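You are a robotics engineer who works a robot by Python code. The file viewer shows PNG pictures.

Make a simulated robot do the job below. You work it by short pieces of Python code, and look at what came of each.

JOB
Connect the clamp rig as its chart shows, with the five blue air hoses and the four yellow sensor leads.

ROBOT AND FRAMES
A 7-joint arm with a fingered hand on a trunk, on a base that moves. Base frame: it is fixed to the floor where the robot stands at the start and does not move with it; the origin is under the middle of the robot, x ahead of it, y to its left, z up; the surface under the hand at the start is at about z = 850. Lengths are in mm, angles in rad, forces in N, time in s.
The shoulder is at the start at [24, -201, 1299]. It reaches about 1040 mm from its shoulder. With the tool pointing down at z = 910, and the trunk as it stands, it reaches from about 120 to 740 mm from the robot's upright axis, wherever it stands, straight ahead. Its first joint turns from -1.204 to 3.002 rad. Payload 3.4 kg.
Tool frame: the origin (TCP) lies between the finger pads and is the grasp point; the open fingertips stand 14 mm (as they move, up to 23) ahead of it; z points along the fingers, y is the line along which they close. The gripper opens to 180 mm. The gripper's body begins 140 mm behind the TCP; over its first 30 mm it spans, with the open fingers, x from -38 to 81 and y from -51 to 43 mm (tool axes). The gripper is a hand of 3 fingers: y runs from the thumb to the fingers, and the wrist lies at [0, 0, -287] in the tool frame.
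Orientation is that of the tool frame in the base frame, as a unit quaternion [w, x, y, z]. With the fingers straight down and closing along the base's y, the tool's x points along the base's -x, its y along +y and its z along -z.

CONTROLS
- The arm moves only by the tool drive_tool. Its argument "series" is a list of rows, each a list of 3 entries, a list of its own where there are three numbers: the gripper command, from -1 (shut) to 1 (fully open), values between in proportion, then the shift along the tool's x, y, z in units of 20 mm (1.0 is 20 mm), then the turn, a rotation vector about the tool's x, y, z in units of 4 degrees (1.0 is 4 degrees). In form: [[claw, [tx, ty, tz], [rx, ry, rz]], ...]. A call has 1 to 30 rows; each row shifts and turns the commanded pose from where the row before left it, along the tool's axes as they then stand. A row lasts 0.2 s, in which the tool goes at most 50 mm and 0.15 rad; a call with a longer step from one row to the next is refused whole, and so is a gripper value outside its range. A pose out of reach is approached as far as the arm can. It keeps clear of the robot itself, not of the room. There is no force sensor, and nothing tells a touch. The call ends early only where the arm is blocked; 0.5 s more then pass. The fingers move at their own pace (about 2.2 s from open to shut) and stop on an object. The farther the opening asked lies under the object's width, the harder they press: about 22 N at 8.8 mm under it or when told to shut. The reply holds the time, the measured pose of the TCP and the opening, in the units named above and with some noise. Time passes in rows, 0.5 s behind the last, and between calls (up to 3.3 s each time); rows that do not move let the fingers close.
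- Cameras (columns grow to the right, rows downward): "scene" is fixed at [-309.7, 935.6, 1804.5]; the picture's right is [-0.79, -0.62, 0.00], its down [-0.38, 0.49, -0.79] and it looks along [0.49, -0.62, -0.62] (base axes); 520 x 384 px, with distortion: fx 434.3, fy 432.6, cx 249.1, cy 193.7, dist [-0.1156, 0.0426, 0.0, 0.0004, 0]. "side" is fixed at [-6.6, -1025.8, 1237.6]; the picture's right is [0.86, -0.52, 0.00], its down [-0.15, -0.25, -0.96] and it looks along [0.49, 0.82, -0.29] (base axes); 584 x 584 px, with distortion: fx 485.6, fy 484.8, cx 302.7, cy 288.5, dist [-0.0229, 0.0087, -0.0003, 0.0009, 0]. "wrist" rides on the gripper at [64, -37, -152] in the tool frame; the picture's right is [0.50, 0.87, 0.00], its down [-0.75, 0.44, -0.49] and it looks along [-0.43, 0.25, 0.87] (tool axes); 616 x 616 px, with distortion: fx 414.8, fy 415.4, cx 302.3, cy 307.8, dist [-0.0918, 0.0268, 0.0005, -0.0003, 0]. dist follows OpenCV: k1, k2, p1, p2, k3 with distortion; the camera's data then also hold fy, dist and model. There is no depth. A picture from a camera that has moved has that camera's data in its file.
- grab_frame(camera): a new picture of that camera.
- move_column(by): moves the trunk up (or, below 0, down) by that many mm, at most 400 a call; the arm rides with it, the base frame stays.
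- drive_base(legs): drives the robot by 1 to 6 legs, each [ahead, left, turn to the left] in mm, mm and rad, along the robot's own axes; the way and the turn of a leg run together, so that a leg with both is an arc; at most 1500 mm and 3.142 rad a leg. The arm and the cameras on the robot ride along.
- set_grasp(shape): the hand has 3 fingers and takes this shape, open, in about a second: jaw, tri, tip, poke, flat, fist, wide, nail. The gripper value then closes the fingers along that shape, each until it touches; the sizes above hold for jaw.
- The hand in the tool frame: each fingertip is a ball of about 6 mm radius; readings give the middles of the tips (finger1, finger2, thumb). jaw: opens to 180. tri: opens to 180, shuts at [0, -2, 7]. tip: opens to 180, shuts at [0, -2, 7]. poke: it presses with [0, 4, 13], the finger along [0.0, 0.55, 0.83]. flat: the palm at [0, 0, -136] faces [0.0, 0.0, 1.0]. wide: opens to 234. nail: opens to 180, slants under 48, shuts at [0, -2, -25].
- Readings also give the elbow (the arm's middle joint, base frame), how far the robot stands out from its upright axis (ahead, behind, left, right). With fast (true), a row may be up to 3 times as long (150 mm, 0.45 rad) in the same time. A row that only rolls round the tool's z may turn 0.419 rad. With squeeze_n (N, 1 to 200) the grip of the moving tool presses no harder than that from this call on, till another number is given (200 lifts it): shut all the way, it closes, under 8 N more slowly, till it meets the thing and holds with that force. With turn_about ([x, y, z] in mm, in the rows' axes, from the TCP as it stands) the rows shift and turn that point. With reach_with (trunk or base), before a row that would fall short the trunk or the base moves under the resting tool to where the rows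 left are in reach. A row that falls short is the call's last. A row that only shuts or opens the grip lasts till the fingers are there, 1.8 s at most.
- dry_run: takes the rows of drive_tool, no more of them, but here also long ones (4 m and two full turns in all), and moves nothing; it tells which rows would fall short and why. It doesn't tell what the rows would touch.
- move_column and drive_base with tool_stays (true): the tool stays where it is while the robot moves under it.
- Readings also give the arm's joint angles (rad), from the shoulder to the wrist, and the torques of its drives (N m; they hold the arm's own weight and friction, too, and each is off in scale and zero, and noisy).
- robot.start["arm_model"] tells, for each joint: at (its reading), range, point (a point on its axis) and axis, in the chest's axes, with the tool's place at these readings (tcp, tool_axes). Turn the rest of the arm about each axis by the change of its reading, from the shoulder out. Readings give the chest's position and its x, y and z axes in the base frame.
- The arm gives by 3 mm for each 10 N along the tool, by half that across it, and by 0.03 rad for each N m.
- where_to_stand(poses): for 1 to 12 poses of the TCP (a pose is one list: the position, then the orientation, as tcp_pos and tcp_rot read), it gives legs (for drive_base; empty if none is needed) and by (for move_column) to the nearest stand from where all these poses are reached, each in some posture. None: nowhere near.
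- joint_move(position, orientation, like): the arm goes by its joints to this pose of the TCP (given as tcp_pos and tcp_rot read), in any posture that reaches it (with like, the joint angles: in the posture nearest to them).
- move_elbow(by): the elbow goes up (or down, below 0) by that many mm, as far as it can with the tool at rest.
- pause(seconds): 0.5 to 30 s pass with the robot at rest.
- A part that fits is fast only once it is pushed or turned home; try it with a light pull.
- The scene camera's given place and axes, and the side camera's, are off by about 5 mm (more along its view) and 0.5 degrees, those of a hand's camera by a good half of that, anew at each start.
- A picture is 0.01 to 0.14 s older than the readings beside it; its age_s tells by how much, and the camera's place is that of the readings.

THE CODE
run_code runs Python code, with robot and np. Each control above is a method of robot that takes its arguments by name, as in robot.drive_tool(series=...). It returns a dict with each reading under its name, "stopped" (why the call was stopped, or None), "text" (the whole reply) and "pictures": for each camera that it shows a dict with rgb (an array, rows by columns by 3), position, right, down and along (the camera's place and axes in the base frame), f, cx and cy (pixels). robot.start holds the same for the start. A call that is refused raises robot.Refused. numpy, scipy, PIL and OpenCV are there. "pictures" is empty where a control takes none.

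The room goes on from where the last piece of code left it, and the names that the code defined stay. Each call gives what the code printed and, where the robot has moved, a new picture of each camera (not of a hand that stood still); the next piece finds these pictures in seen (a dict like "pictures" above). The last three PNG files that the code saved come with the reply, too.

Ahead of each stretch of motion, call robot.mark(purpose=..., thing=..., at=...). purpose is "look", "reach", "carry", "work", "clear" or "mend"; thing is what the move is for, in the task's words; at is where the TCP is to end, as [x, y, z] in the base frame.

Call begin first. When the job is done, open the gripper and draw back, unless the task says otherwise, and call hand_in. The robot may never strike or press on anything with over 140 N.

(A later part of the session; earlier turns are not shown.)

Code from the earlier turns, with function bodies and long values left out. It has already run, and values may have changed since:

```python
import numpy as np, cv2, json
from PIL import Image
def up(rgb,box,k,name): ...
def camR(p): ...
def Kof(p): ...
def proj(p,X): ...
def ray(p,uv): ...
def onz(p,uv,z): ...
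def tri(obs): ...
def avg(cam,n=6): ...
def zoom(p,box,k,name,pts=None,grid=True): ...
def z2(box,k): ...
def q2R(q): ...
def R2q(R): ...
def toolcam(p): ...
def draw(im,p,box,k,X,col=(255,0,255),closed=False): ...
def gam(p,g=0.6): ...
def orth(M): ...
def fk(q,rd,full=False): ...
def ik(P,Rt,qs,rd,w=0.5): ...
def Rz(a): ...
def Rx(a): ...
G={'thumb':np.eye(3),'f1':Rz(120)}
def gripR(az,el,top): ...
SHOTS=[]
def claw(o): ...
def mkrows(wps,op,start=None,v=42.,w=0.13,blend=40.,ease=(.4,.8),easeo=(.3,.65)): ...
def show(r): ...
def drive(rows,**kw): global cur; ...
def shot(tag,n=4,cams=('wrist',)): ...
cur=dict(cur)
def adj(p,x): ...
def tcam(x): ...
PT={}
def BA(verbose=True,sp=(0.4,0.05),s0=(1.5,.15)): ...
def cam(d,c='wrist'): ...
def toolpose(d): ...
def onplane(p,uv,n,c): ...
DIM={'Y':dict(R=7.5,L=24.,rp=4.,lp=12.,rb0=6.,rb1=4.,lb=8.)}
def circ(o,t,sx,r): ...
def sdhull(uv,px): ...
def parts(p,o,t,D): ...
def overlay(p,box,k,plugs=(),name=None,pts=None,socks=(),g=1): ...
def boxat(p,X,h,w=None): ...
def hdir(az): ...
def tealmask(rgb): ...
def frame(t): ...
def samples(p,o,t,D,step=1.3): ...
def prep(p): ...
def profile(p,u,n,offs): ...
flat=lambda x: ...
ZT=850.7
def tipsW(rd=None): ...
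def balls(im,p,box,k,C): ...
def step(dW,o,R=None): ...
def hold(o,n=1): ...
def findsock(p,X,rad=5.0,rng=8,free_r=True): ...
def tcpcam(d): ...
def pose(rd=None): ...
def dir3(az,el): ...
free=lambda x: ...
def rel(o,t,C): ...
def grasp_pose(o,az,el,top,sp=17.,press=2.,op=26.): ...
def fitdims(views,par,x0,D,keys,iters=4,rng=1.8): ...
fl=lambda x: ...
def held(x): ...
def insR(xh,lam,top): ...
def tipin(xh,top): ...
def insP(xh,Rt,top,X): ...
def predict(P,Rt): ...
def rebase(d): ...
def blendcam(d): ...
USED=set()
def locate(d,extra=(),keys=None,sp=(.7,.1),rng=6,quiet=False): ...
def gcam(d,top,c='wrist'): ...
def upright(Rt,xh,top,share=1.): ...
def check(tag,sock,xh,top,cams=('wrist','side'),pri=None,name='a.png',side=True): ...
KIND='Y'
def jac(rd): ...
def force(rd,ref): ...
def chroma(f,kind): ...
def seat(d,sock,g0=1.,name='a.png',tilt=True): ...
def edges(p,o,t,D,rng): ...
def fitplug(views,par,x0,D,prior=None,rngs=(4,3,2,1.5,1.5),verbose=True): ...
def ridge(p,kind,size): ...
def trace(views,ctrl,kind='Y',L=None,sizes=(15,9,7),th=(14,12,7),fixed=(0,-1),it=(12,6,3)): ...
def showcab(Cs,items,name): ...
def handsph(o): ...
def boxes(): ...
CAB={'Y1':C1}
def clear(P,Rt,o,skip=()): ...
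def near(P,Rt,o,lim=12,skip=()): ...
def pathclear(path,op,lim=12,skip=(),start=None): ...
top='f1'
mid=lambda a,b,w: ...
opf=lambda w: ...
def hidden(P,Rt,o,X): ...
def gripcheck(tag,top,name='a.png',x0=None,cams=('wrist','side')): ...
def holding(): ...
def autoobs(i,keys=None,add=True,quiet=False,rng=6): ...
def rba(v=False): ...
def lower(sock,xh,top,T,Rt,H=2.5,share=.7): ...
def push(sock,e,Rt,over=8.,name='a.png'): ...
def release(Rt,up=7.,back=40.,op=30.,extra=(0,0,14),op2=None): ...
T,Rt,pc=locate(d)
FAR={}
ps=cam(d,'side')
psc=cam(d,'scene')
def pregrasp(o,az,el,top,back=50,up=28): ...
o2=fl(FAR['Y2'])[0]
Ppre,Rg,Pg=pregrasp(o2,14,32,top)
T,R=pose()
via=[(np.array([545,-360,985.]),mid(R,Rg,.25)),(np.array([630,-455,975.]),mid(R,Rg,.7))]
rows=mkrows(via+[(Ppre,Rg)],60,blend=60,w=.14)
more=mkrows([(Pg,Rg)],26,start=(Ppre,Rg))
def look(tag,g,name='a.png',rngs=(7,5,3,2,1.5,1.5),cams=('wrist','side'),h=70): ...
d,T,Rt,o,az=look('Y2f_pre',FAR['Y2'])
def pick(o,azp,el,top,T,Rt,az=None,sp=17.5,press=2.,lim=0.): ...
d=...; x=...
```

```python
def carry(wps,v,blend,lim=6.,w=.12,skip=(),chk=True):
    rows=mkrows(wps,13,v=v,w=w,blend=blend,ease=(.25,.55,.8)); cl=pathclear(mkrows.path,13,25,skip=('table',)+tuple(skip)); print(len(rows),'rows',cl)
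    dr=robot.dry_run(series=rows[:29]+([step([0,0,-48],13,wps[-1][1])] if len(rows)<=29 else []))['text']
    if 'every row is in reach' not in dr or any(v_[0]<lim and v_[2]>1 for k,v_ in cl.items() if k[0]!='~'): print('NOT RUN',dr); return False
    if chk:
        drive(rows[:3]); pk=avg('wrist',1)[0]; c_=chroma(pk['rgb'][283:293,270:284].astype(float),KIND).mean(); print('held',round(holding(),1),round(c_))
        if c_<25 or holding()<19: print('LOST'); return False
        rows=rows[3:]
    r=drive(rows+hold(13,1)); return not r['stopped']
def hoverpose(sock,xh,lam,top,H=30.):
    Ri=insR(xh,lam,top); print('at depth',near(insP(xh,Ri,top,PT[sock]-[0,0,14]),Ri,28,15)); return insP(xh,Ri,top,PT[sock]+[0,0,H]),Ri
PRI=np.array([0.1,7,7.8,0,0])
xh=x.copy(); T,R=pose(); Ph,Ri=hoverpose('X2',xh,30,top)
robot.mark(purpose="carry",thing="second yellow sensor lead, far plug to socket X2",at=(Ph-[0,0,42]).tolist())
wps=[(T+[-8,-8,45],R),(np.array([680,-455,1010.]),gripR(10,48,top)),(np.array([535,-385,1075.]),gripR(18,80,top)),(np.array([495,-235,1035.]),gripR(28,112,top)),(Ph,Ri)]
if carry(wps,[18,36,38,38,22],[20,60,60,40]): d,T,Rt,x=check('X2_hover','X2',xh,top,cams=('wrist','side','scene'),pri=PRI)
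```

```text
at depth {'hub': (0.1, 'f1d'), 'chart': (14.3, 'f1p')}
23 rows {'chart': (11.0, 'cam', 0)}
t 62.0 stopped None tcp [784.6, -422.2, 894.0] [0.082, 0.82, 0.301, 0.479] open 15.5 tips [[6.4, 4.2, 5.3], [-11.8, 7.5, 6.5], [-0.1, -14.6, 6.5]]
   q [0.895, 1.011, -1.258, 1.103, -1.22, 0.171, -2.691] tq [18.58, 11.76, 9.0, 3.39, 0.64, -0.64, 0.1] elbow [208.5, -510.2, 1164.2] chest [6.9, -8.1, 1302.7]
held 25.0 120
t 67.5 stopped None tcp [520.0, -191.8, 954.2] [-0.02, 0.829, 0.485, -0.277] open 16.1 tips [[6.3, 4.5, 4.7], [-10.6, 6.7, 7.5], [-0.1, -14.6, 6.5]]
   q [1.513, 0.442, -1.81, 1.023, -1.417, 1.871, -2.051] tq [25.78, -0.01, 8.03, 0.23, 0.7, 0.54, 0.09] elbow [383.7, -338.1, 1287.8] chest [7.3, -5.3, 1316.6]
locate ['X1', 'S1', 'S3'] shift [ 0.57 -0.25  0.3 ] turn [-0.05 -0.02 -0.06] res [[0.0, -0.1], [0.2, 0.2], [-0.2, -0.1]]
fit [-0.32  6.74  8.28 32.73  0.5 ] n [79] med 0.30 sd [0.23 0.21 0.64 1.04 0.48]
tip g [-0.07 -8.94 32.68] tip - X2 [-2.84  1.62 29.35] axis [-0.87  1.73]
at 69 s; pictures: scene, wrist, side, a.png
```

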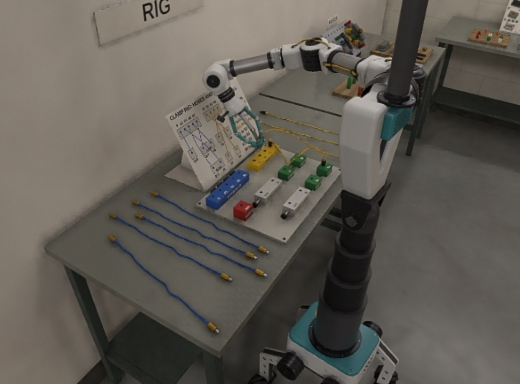

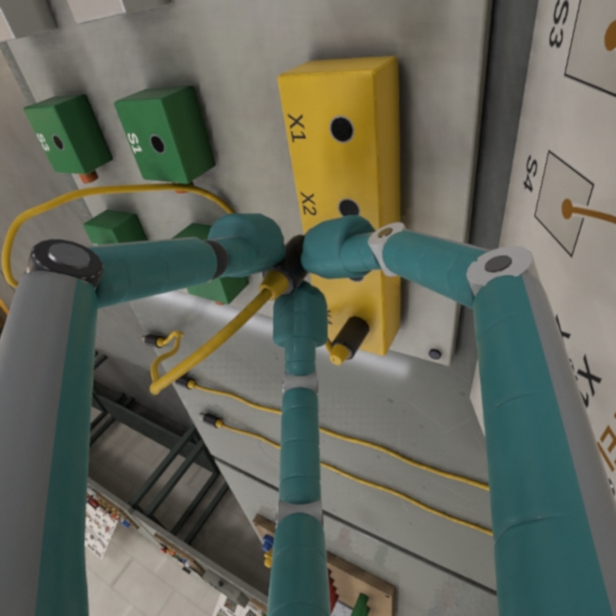

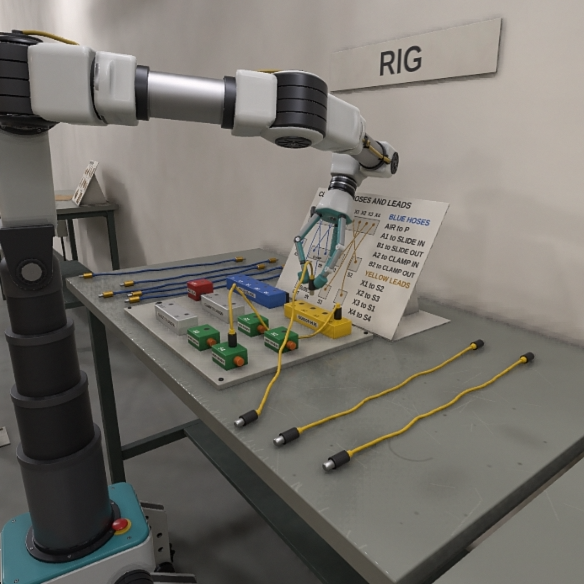

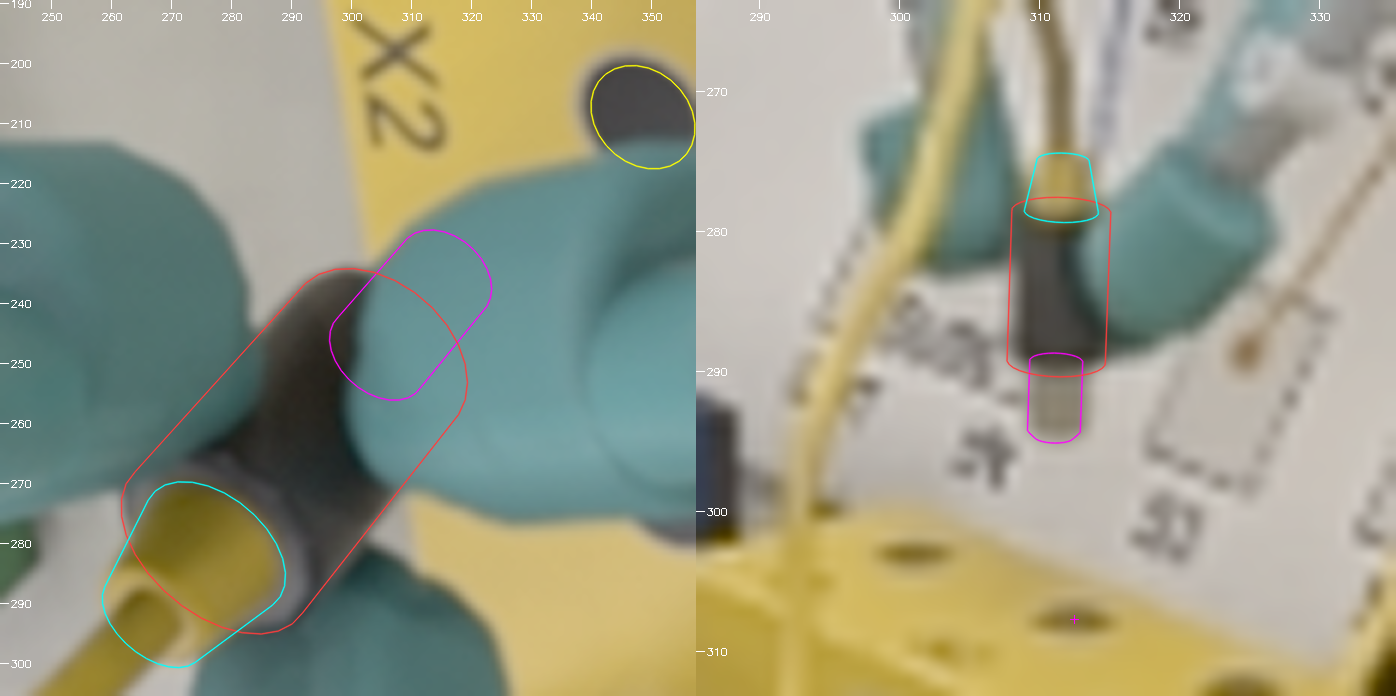

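```python
xh=x.copy(); ps=cam(d,'side'); psc=cam(d,'scene'); pc=d['pc']
a_=onz(ps,(243,420.5),858.3); b_=onz(ps,(254,414.5),858.3); print(a_,b_)
xn=fitplug([ps],fl,[*a_[:2],np.degrees(np.arctan2(*(a_-b_)[[1,0]]))],DIM['Y'],rngs=(3,2,1.5,1.5)); xn=fitplug([ps,pc],fl,xn,DIM['Y'],rngs=(3,2,1.5,1.5)); on,tn=fl(xn)
E=onz(ps,[(130,339),(200,409),(260,468),(330,537)],ZT); print('edge',E)
E=onz(blendcam(SHOTS[0]),[(250,25),(320,58),(400,98),(460,130)],ZT); print('edge',E)
boot=T+Rt@G[top]@(held(xh)[0]-32*held(xh)[1])
CAB['Y2']=trace([pc,ps,psc],[boot,boot+[-25,-25,35],[440,-275,975],[390,-325,915],[335,-385,872],[300,-425,856],on-31*tn],it=(8,4,2)); print(CAB['Y2'][::10])
showcab([CAB['Y2']],[(ps,(200,240,360,460),4),(pc,(100,250,320,470),4)],'a.png')
overlay(ps,(190,380,310,470),9,[(on,tn,DIM['Y'])],'b.png',g=.8)
```

```text
[ 226.51 -469.1   858.3 ] [ 246.59 -462.93  858.3 ]
fit [ 224.36 -468.96 -163.89] n [42] med 0.08 sd [0.6  0.81 3.13]
fit [ 225.07 -468.57 -164.95] n [42, 39] med 0.20 sd [0.57 0.6  2.19]
edge [[ 159.14  -65.27  850.7 ]
 [ 189.01 -396.05  850.7 ]
 [ 204.99 -565.77  850.7 ]
 [ 217.23 -700.51  850.7 ]]
edge [[ 227.81 -655.08  850.7 ]
 [ 221.04 -598.92  850.7 ]
 [ 213.15 -530.01  850.7 ]
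 [ 207.15 -473.52  850.7 ]]
length 421.0
[[ 511.32 -196.91  966.18]
 [ 489.05 -224.33  995.84]
 [ 456.53 -257.23  999.48]
 [ 425.02 -287.86  981.16]
 [ 401.22 -311.9   948.07]
 [ 375.87 -337.    917.92]
 [ 346.28 -366.57  896.2 ]
 [ 316.85 -398.25  877.64]
 [ 286.1  -430.94  863.91]]
at 69 s; pictures: a.png, b.png
```

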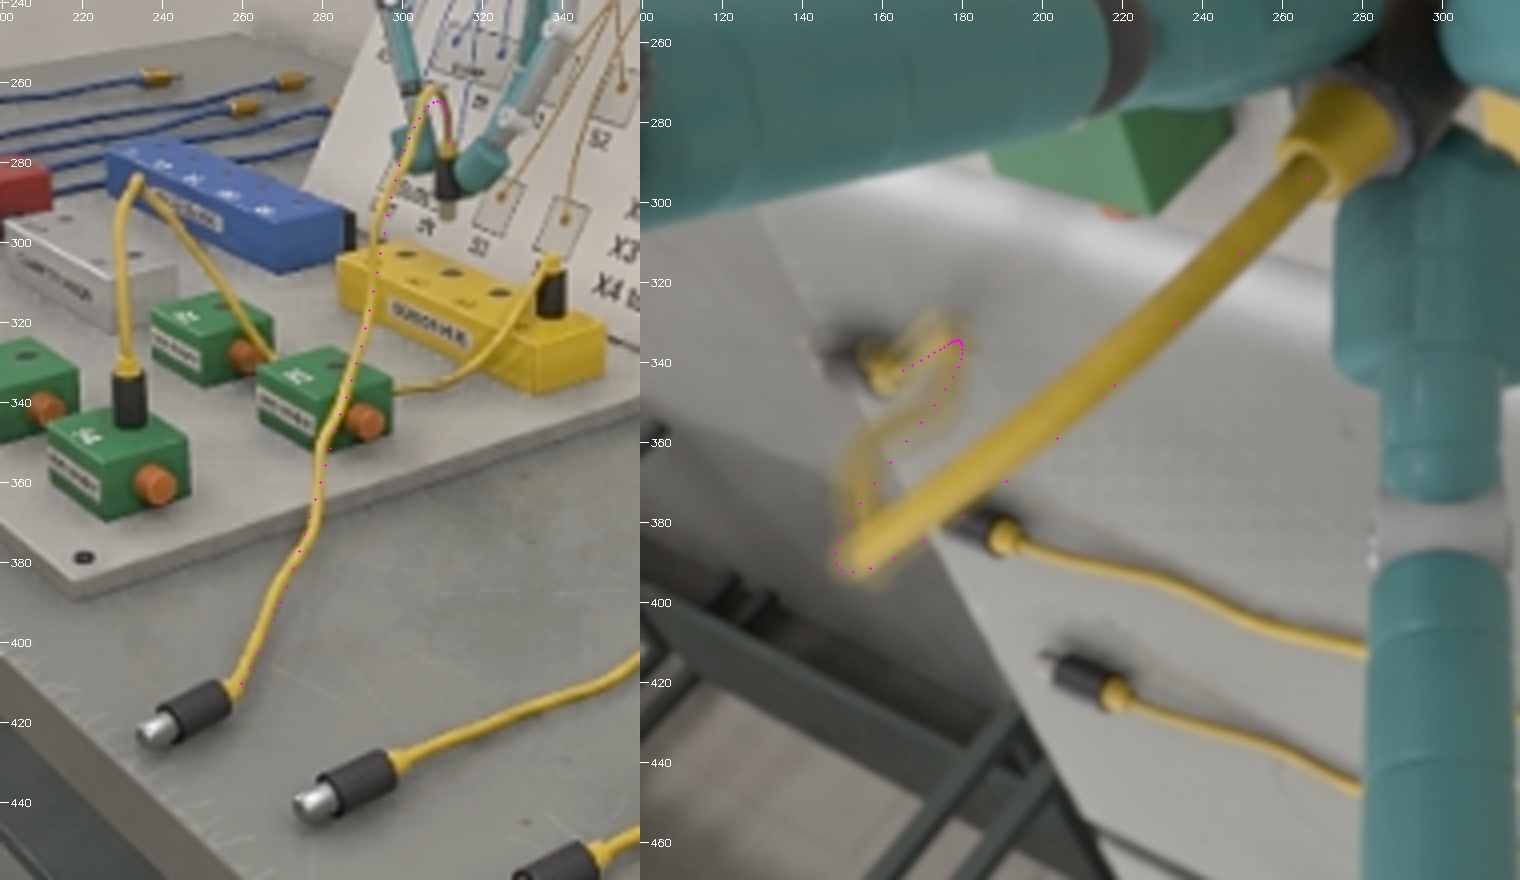

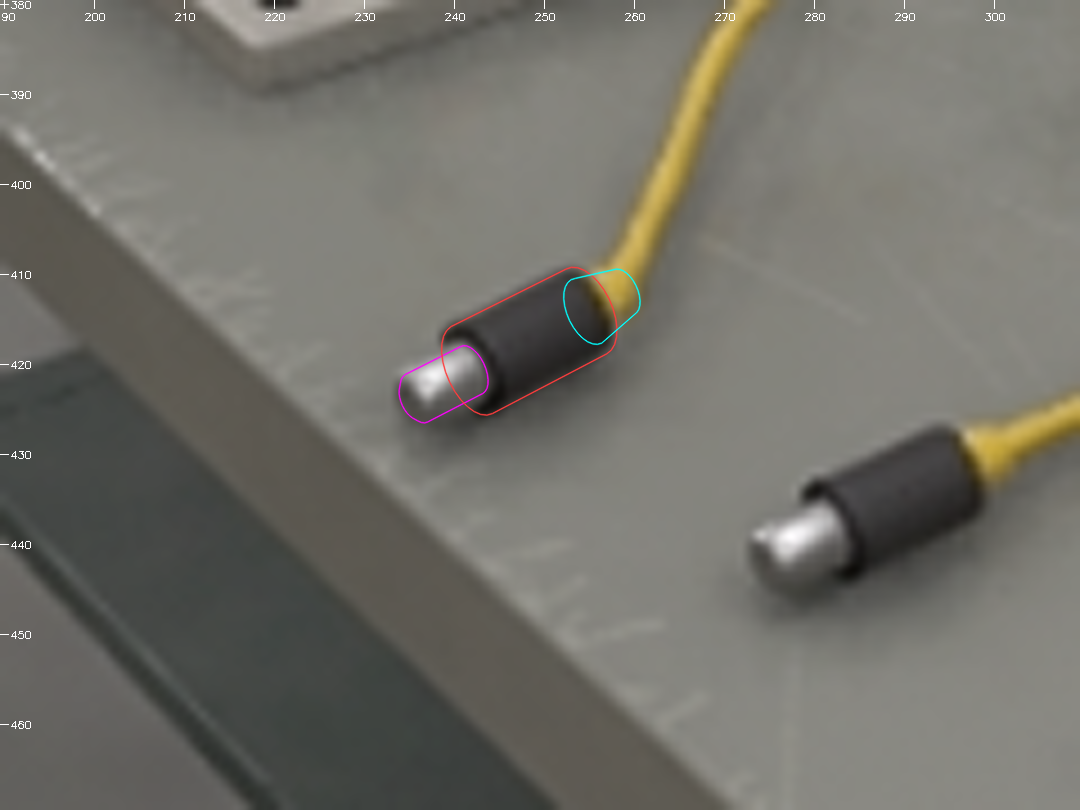

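```python
def lower(sock,xh,top,T,Rt,H=2.8,share=.7):
    R2=upright(Rt,xh,top,share); P2=insP(xh,R2,top,PT[sock]+[0,0,H])
    return drive(mkrows([(P2,R2)],13,start=(T,Rt),v=12,ease=(.6,),easeo=(.3,.7))+hold(13,1))
d,T,Rt,x=check('X2_hover2','X2',xh,top,pri=PRI); xh=(x+xh)/2
lower('X2',xh,top,T,Rt)
d,T,Rt,x=check('X2_near','X2',xh,top,pri=PRI); print('with the hover fit',T+Rt@tipin(xh,top)-PT['X2'])
```

```text
locate ['X1', 'X2', 'S1', 'S3'] shift [ 0.62 -0.17  0.47] turn [-0.05 -0.   -0.05] res [[-0.1, -0.2], [0.1, 0.1], [0.2, 0.2], [-0.2, -0.1]]
fit [-0.29  6.75  8.28 32.89  0.71] n [79] med 0.28 sd [0.23 0.2  0.64 0.98 0.47]
tip g [ 0.07 -9.   32.63] tip - X2 [-2.66  1.59 29.54] axis [-0.61  1.62]
t 70.4 stopped None tcp [521.9, -193.4, 926.7] [-0.012, 0.83, 0.483, -0.28] open 16.1 tips [[6.3, 4.5, 4.7], [-10.6, 6.7, 7.5], [-0.1, -14.6, 6.5]]
   q [1.513, 0.412, -1.883, 0.99, -1.395, 1.819, -2.059] tq [26.01, 0.98, 8.2, 0.47, 0.67, 0.35, 0.14] elbow [387.3, -326.3, 1276.5] chest [7.4, -4.2, 1311.6]
locate ['X1', 'X3', 'S1', 'S3'] shift [ 0.74  0.21 -0.1 ] turn [-0.05  0.08  0.03] res [[-0.0, -0.3], [-0.0, 0.2], [0.2, 0.2], [-0.0, -0.1]]
fit [-0.27  6.68  8.36 33.17  0.09] n [78] med 0.35 sd [0.23 0.2  0.65 1.02 0.49]
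tip g [-0.22 -9.19 32.64] tip - X2 [-0.38  0.07  1.64] axis [-0.05  1.37]
with the hover fit [-0.44 -0.22  1.74]
at 70 s; pictures: scene, wrist, side, a.png
```

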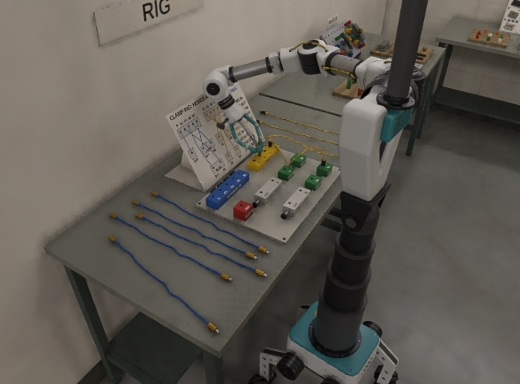

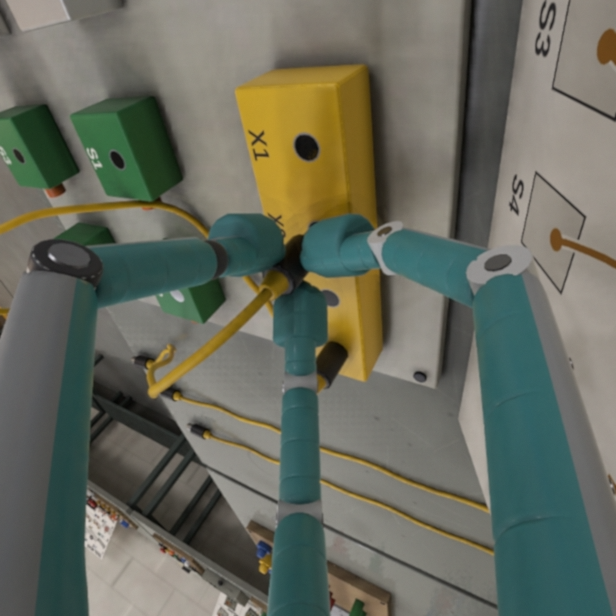

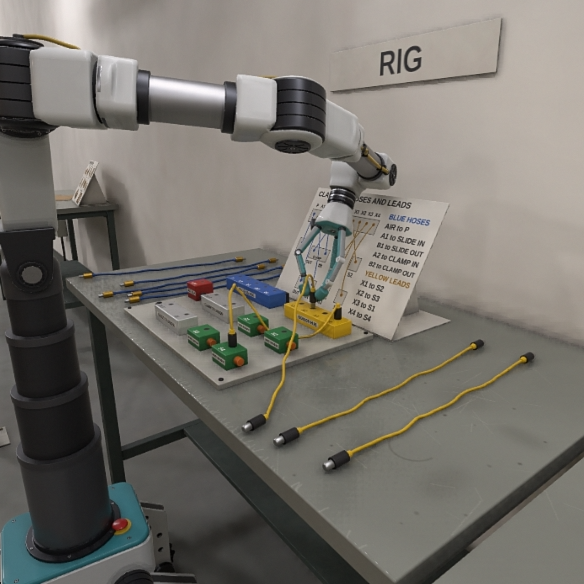

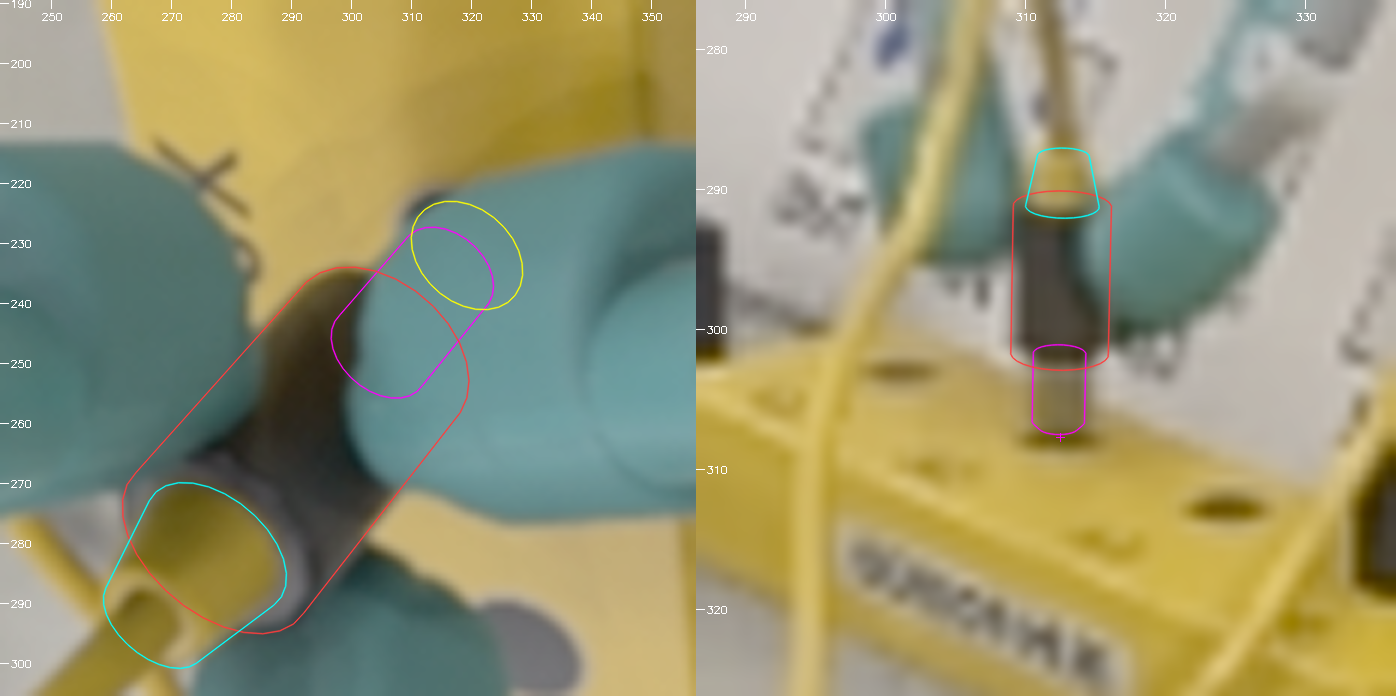

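```python
def insert(sock,thing,x,xh,T,Rt,bias=(0,0),rel_kw={},over=8.):
    xm=(x+xh)/2; e=T+Rt@tipin(xm,top)-PT[sock]; e[:2]+=bias; print('off',e)
    robot.mark(purpose="work",thing="push the %s into %s"%(thing,sock),at=(T-e-[0,0,12]).tolist())
    d,T,Rt,xs,F=push(sock,e,Rt,over=over)
    if xs[0]>1.0 and xs[0]<3.5 and fitplug.med<.4:
        drive([step([0,0,-2],13,Rt),step([0,0,-2],13,Rt)]); d=rebase(shot(sock+'_home2',3,('wrist','side'))); T,Rt,pc=locate(d); xs=seat(d,sock,0.5); print('F',force(cur,push.ref),'gap %.2f'%xs[0]); rel_kw=dict(rel_kw,up=9)
    if abs(xs[0])<1.2 and fitplug.n[0]>30 and fitplug.med<.45:
        robot.mark(purpose="clear",thing="%s in %s"%(thing,sock),at=(T-Rt[:,2]*35+[0,0,30]).tolist())
        drive(release(Rt,**rel_kw)); USED.add(sock); d=rebase(shot(sock+'_left',4,('wrist','side','scene'))); locate(d); xs=seat(d,sock,0,'b.png'); print('gap after letting go %.2f'%xs[0]); return d
    print('NOT SEATED'); return None
d=insert('X2',"yellow lead's plug",x,xh,T,Rt,rel_kw=dict(back=35,extra=(-6,-3,22),op=28))
```

```text
off [-0.41 -0.08  1.69]
t 72.3 stopped None tcp [523.3, -192.2, 912.5] [-0.011, 0.829, 0.483, -0.281] open 16.8 tips [[3.8, 1.4, 3.8], [-13.1, 4.9, 6.8], [0.3, -13.9, 6.2]]
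   q [1.487, 0.396, -1.887, 0.953, -1.403, 1.805, -2.077] tq [18.48, 0.74, 4.27, 0.55, -0.13, -1.41, 0.04] elbow [388.9, -319.1, 1265.1] chest [5.7, -3.9, 1310.8]
locate ['X1', 'S1'] shift [ 0.4   0.16 -0.92] turn [ 0.01  0.08 -0.  ] res [[-0.0, -0.1], [0.1, 0.0]]
fit [ 3.86  1.16 -0.77 -0.2   0.15] n [67] med 0.63 sd [0.23 0.32 0.35 0.09 0.1 ]
F [ 1.84  0.39 14.03] gap 3.86
NOT SEATED
at 72 s; pictures: scene, wrist, side, a.png
```

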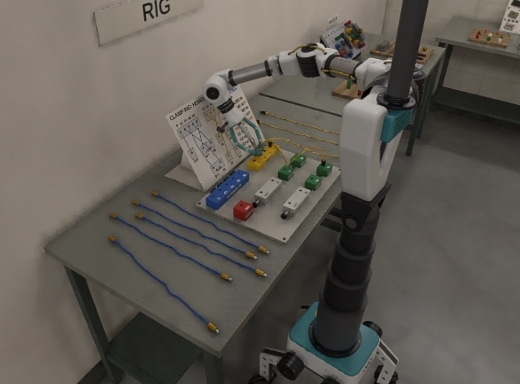

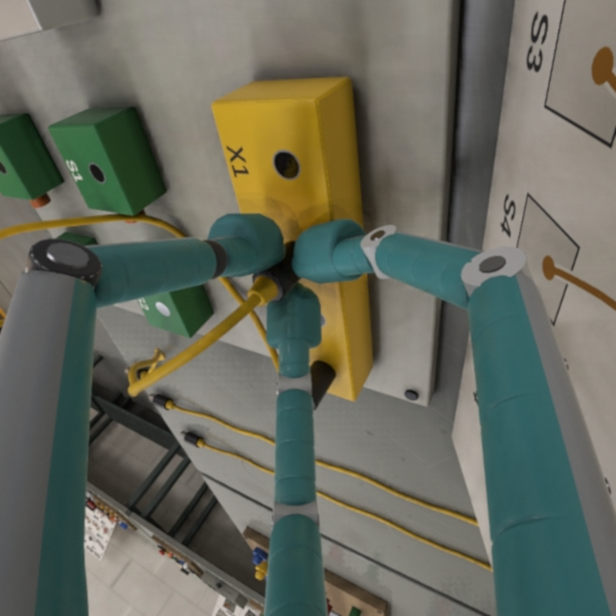

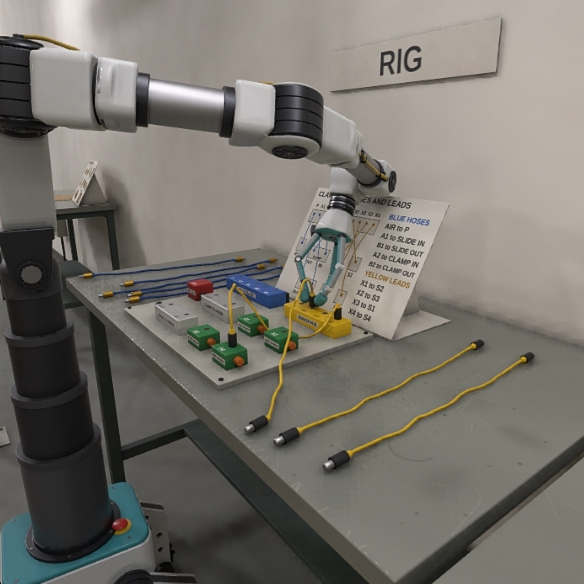

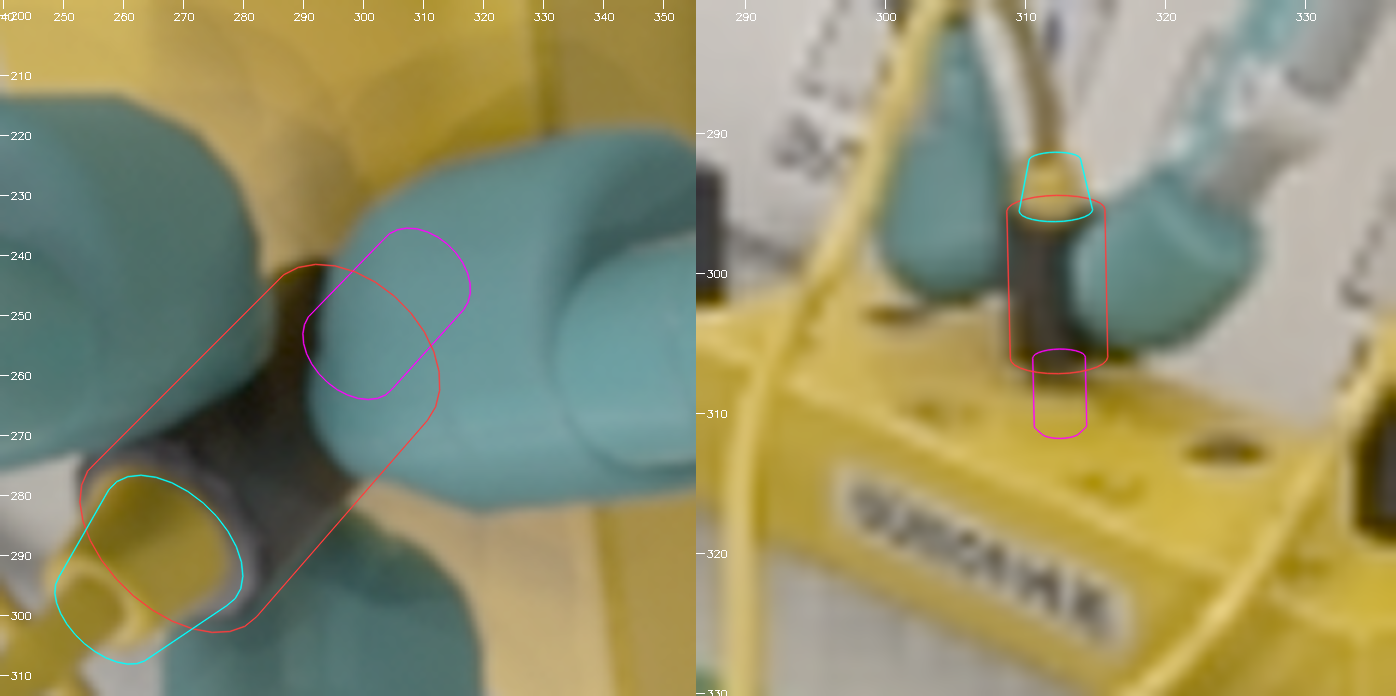

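```python
def seat(d,sock,g0=1.,name='a.png',st=.4,side=False,x0=None):
    pc=d['pc']; ps=cam(d,'side')
    def par(x):
        t=np.array([np.radians(x[1]),np.radians(x[2]),-1]); t/=np.linalg.norm(t); return PT[sock]+[x[3],x[4],0]-t*x[0],t
    x=fitplug([pc,ps] if side else [pc],par,x0 if x0 is not None else [g0,0,0,0,0],DIM[KIND],prior=lambda y:np.r_[y[1:3]/st,y[3:5]/(st/4)],rngs=(6,4,3,2,1.5)); o,t=par(x)
    if name: Image.fromarray(np.hstack([overlay(pc,boxat(pc,o,58),6,[(o,t,DIM[KIND])],g=.6),overlay(ps,boxat(ps,o,25),14,[(o,t,DIM[KIND])],g=.6)[:696]])).save(name)
    return x
d=SHOTS[-1]; autoobs(len(SHOTS)-1,rng=8); T,Rt,pc=locate(d)
seat(d,'X2',3,None,st=2); xs=seat(d,'X2',3,'a.png',st=2,side=True); print(np.array(cur['fingertips'])@G[top])
xg=fitplug([gcam(d,top)],held,xh+[0,3,-2,2,0],DIM['Y'],prior=lambda y:np.array([(y[0])/.5,(y[2]-6)/1.5]),rngs=(6,4,3,2,1.5)); print(T+Rt@G[top]@held(xg)[0]-PT['X2'],np.degrees(Rt@G[top]@held(xg)[1]))
```

```text
31 X1 [286.16 164.77] [-2.01  1.27] [58.42  1.    5.25  0.08]
31 S1 [ 96.58 172.69] [-1.99  0.79] [48.73  1.    4.79  0.13]
locate ['X1', 'S1'] shift [ 0.4   0.16 -0.92] turn [ 0.01  0.08 -0.  ] res [[-0.0, -0.1], [0.1, 0.0]]
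fit [ 3.56  2.4  -0.85 -0.53  0.25] n [79] med 0.33 sd [0.55 0.79 0.8  0.34 0.37]
fit [ 3.72  2.26 -1.06 -0.47  0.31] n [78, 22] med 0.29 sd [0.45 0.73 0.72 0.32 0.34]
[[ -0.69  -3.99   3.8 ]
 [ 10.79   8.89   6.8 ]
 [-12.19   6.69   6.2 ]]
fit [-0.39 11.51  7.42 34.09  2.75] n [77] med 0.30 sd [0.31 0.3  0.87 1.3  0.55]
[-2.2  -1.36  1.82] [  1.94  -0.51 -57.26]
at 72 s; pictures: a.png
```

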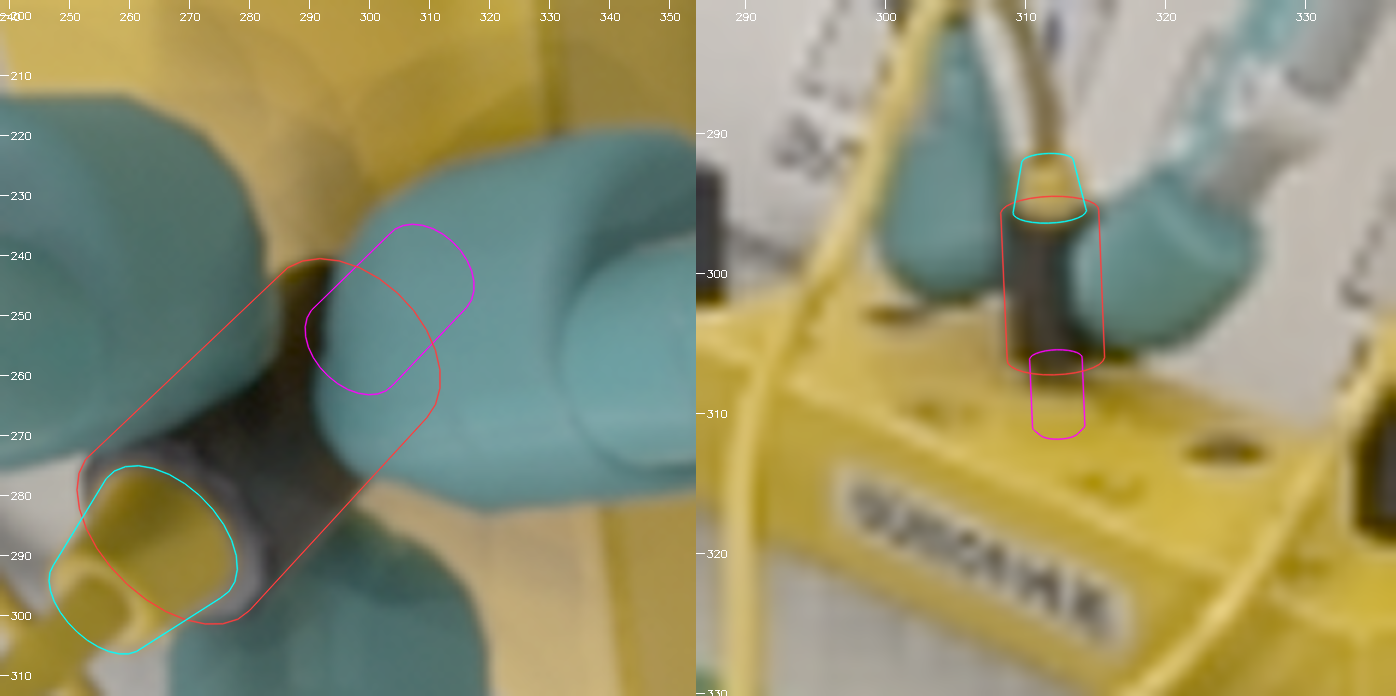

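```python
drive([step([1.7,0.1,0],13,Rt),step([.3,0,-2],13,Rt),step([0,0,-2],13,Rt)]); print('F',force(cur,push.ref),np.array(cur['fingertips'])@G[top])
d=rebase(shot('X2_home2',3,('wrist','side'))); T,Rt,pc=locate(d); print(T); xs=seat(d,'X2',1.5,'a.png',st=1.5,side=True)
```

```text
t 73.4 stopped None tcp [524.6, -191.8, 907.7] [-0.01, 0.829, 0.483, -0.282] open 17.6 tips [[3.6, 2.0, 4.2], [-13.1, 4.9, 6.8], [0.4, -12.8, 6.0]]
   q [1.48, 0.389, -1.888, 0.935, -1.407, 1.801, -2.087] tq [20.0, 0.46, 5.0, -0.04, -0.21, -1.74, 0.06] elbow [387.1, -316.8, 1266.1] chest [5.4, -3.9, 1310.8]
F [-0.55  0.03 12.73] [[ -0.07  -4.12   4.2 ]
 [ 10.79   8.89   6.8 ]
 [-11.29   6.05   6.  ]]
locate ['X1', 'S1'] shift [-0.48 -0.83 -0.52] turn [-0.04  0.08 -0.01] res [[-0.1, -0.0], [0.1, 0.0]]
[ 524.38 -192.04  907.48]
fit [-0.08 -1.97 -0.   -0.02  0.13] n [74, 21] med 0.26 sd [0.37 0.71 0.68 0.27 0.28]
at 73 s; pictures: scene, wrist, side, a.png
```

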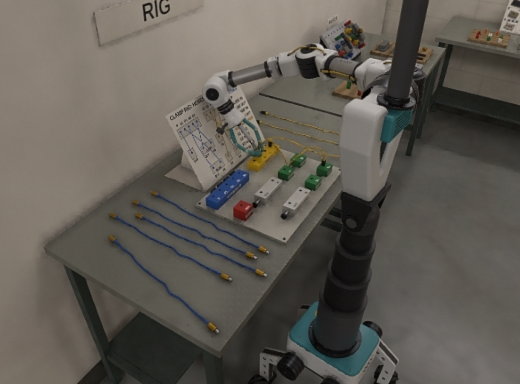

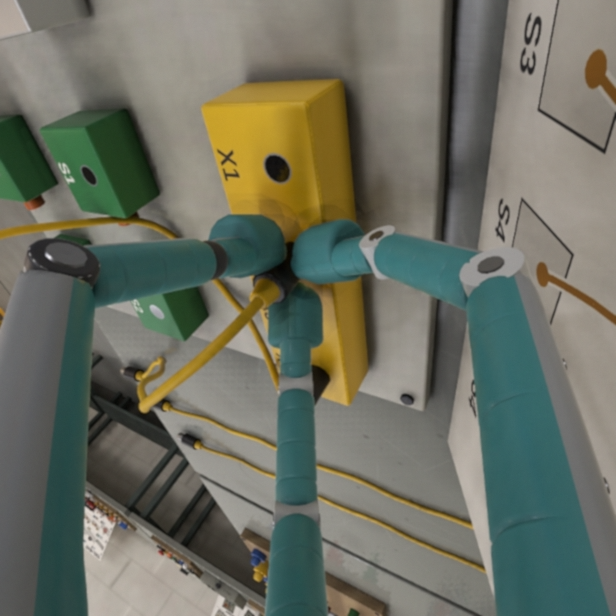

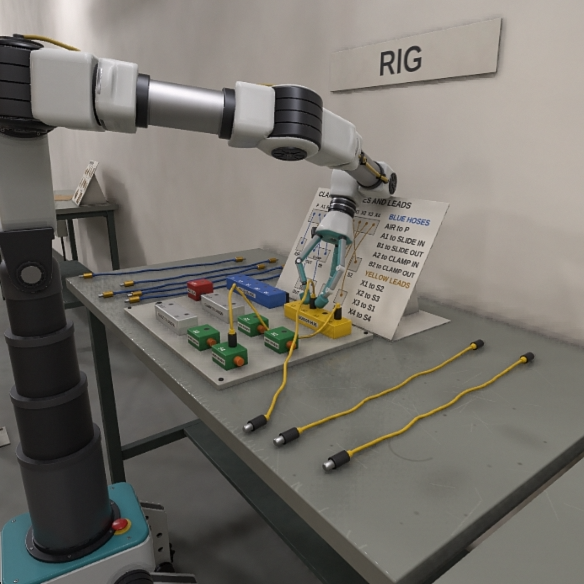

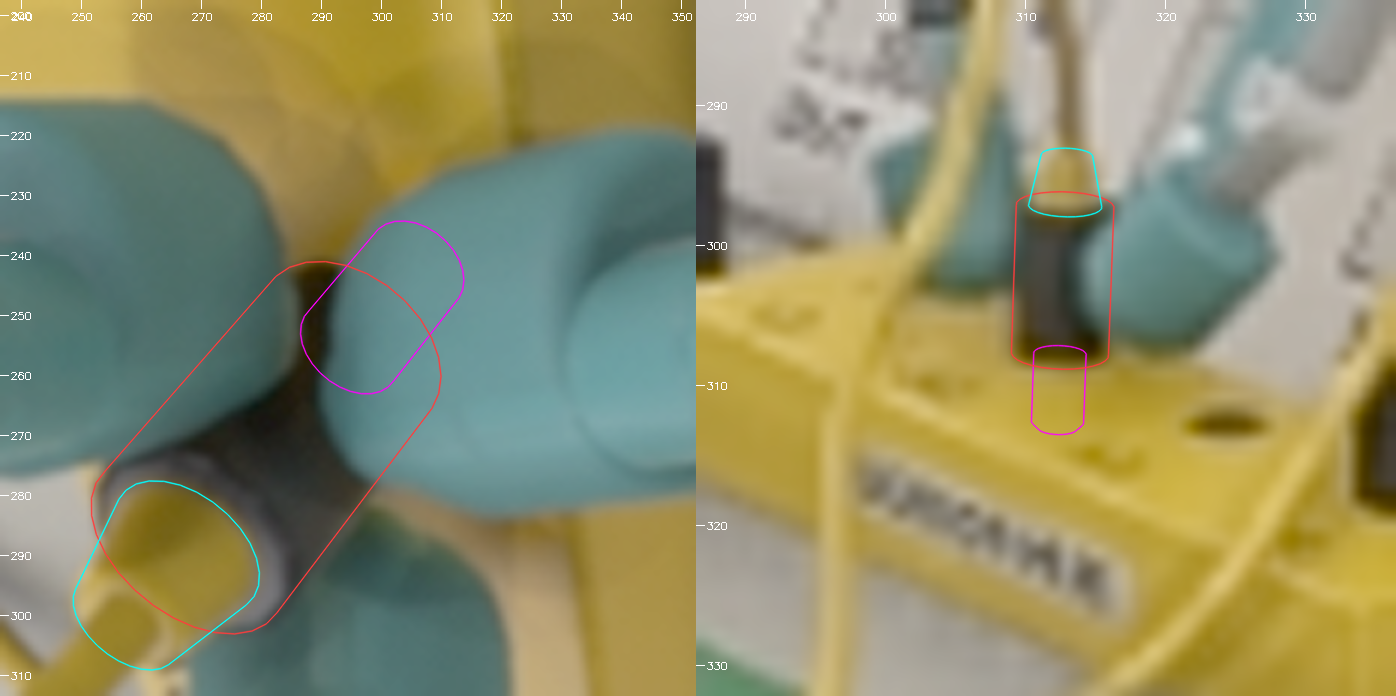

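```python
def release(Rt,up=7.,back=40.,op=28.,extra=(0,0,14),op2=None):
    b=-Rt[:,2]*back+np.array(extra); op2=op2 or op+12
    return [step([0,0,up*.6],13,Rt),step([0,0,up*.4],13,Rt),step([0,0,2.],22,Rt),step(b*.06+[0,0,3],op,Rt),step(b*.3,op,Rt),step(b*.4,op,Rt),step(b*.24,op2,Rt)]
def letgo(sock,thing,T,Rt,**kw):
    robot.mark(purpose="clear",thing="%s in %s"%(thing,sock),at=(T-Rt[:,2]*35+[0,0,30]).tolist())
    drive(release(Rt,**kw)); USED.add(sock); d=rebase(shot(sock+'_left',4,('wrist','side','scene'))); locate(d); xs=seat(d,sock,0,'b.png'); print('gap after letting go %.2f'%xs[0]); return d
d=letgo('X2',"yellow lead's plug",T,Rt,up=7,back=35,extra=(-4,-2,20))
ps=cam(d,'side'); psc=cam(d,'scene'); pc=d['pc']
def roughplug(p,front,back,views=None,rngs=(3,2,1.5,1.5)):
    zc_=ZT+DIM[KIND]['R']+.1; a_=onz(p,front,zc_); b_=onz(p,back,zc_); par=lambda x:flat([x[0],x[1],zc_,x[2]])
    x=fitplug([p],par,[*a_[:2],np.degrees(np.arctan2(*(a_-b_)[[1,0]]))],DIM[KIND],rngs=rngs)
    if views: x=fitplug(views,par,x,DIM[KIND],rngs=rngs)
    return x
xn=roughplug(ps,(252.5,426),(264,419.5)); on,tn=fl(xn)
CAB['Y2']=trace([pc,ps,psc],[PT['X2']+[0,0,32],[490,-225,962],[440,-280,945],[395,-335,895],[345,-390,865],[300,-440,856],on-31*tn],it=(8,4,2)); print(CAB['Y2'][::10])
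showcab([CAB['Y2']],[(ps,(200,240,360,460),4),(psc,(250,110,350,190),7)],'a.png')
overlay(ps,(190,380,310,470),9,[(on,tn,DIM['Y'])],'c.png',g=.8)
```

```text
t 75.4 stopped None tcp [537.1, -184.3, 962.6] [-0.012, 0.83, 0.483, -0.28] open 39.2 tips [[21.0, 12.6, 7.5], [-22.5, 13.2, 7.0], [0.0, -25.4, 6.7]]
   q [1.555, 0.382, -1.861, 0.941, -1.384, 1.881, -2.08] tq [27.58, 0.14, 7.8, 0.0, 0.79, 0.44, 0.08] elbow [392.4, -316.0, 1295.1] chest [7.8, -4.4, 1309.7]
locate ['X1', 'X3', 'S1', 'S3'] shift [ 0.12 -0.44  0.3 ] turn [-0.05  0.05  0.06] res [[-0.1, -0.1], [0.0, 0.2], [0.1, 0.1], [0.0, -0.2]]
fit [-0.08 -0.84  0.76  0.11 -0.08] n [127] med 0.18 sd [0.22 0.29 0.32 0.08 0.09]
gap after letting go -0.08
fit [ 231.22 -492.28 -163.7 ] n [43] med 0.08 sd [0.6  0.72 2.76]
length 423.0
[[ 513.5  -197.21  924.85]
 [ 495.29 -223.73  956.98]
 [ 463.36 -256.62  962.11]
 [ 431.62 -289.91  946.  ]
 [ 408.5  -319.87  917.2 ]
 [ 383.12 -350.61  893.37]
 [ 352.24 -383.64  877.86]
 [ 321.4  -417.2   863.36]
 [ 290.34 -451.52  854.77]]
at 75 s; pictures: scene, wrist, side, b.png, a.png, c.png
```

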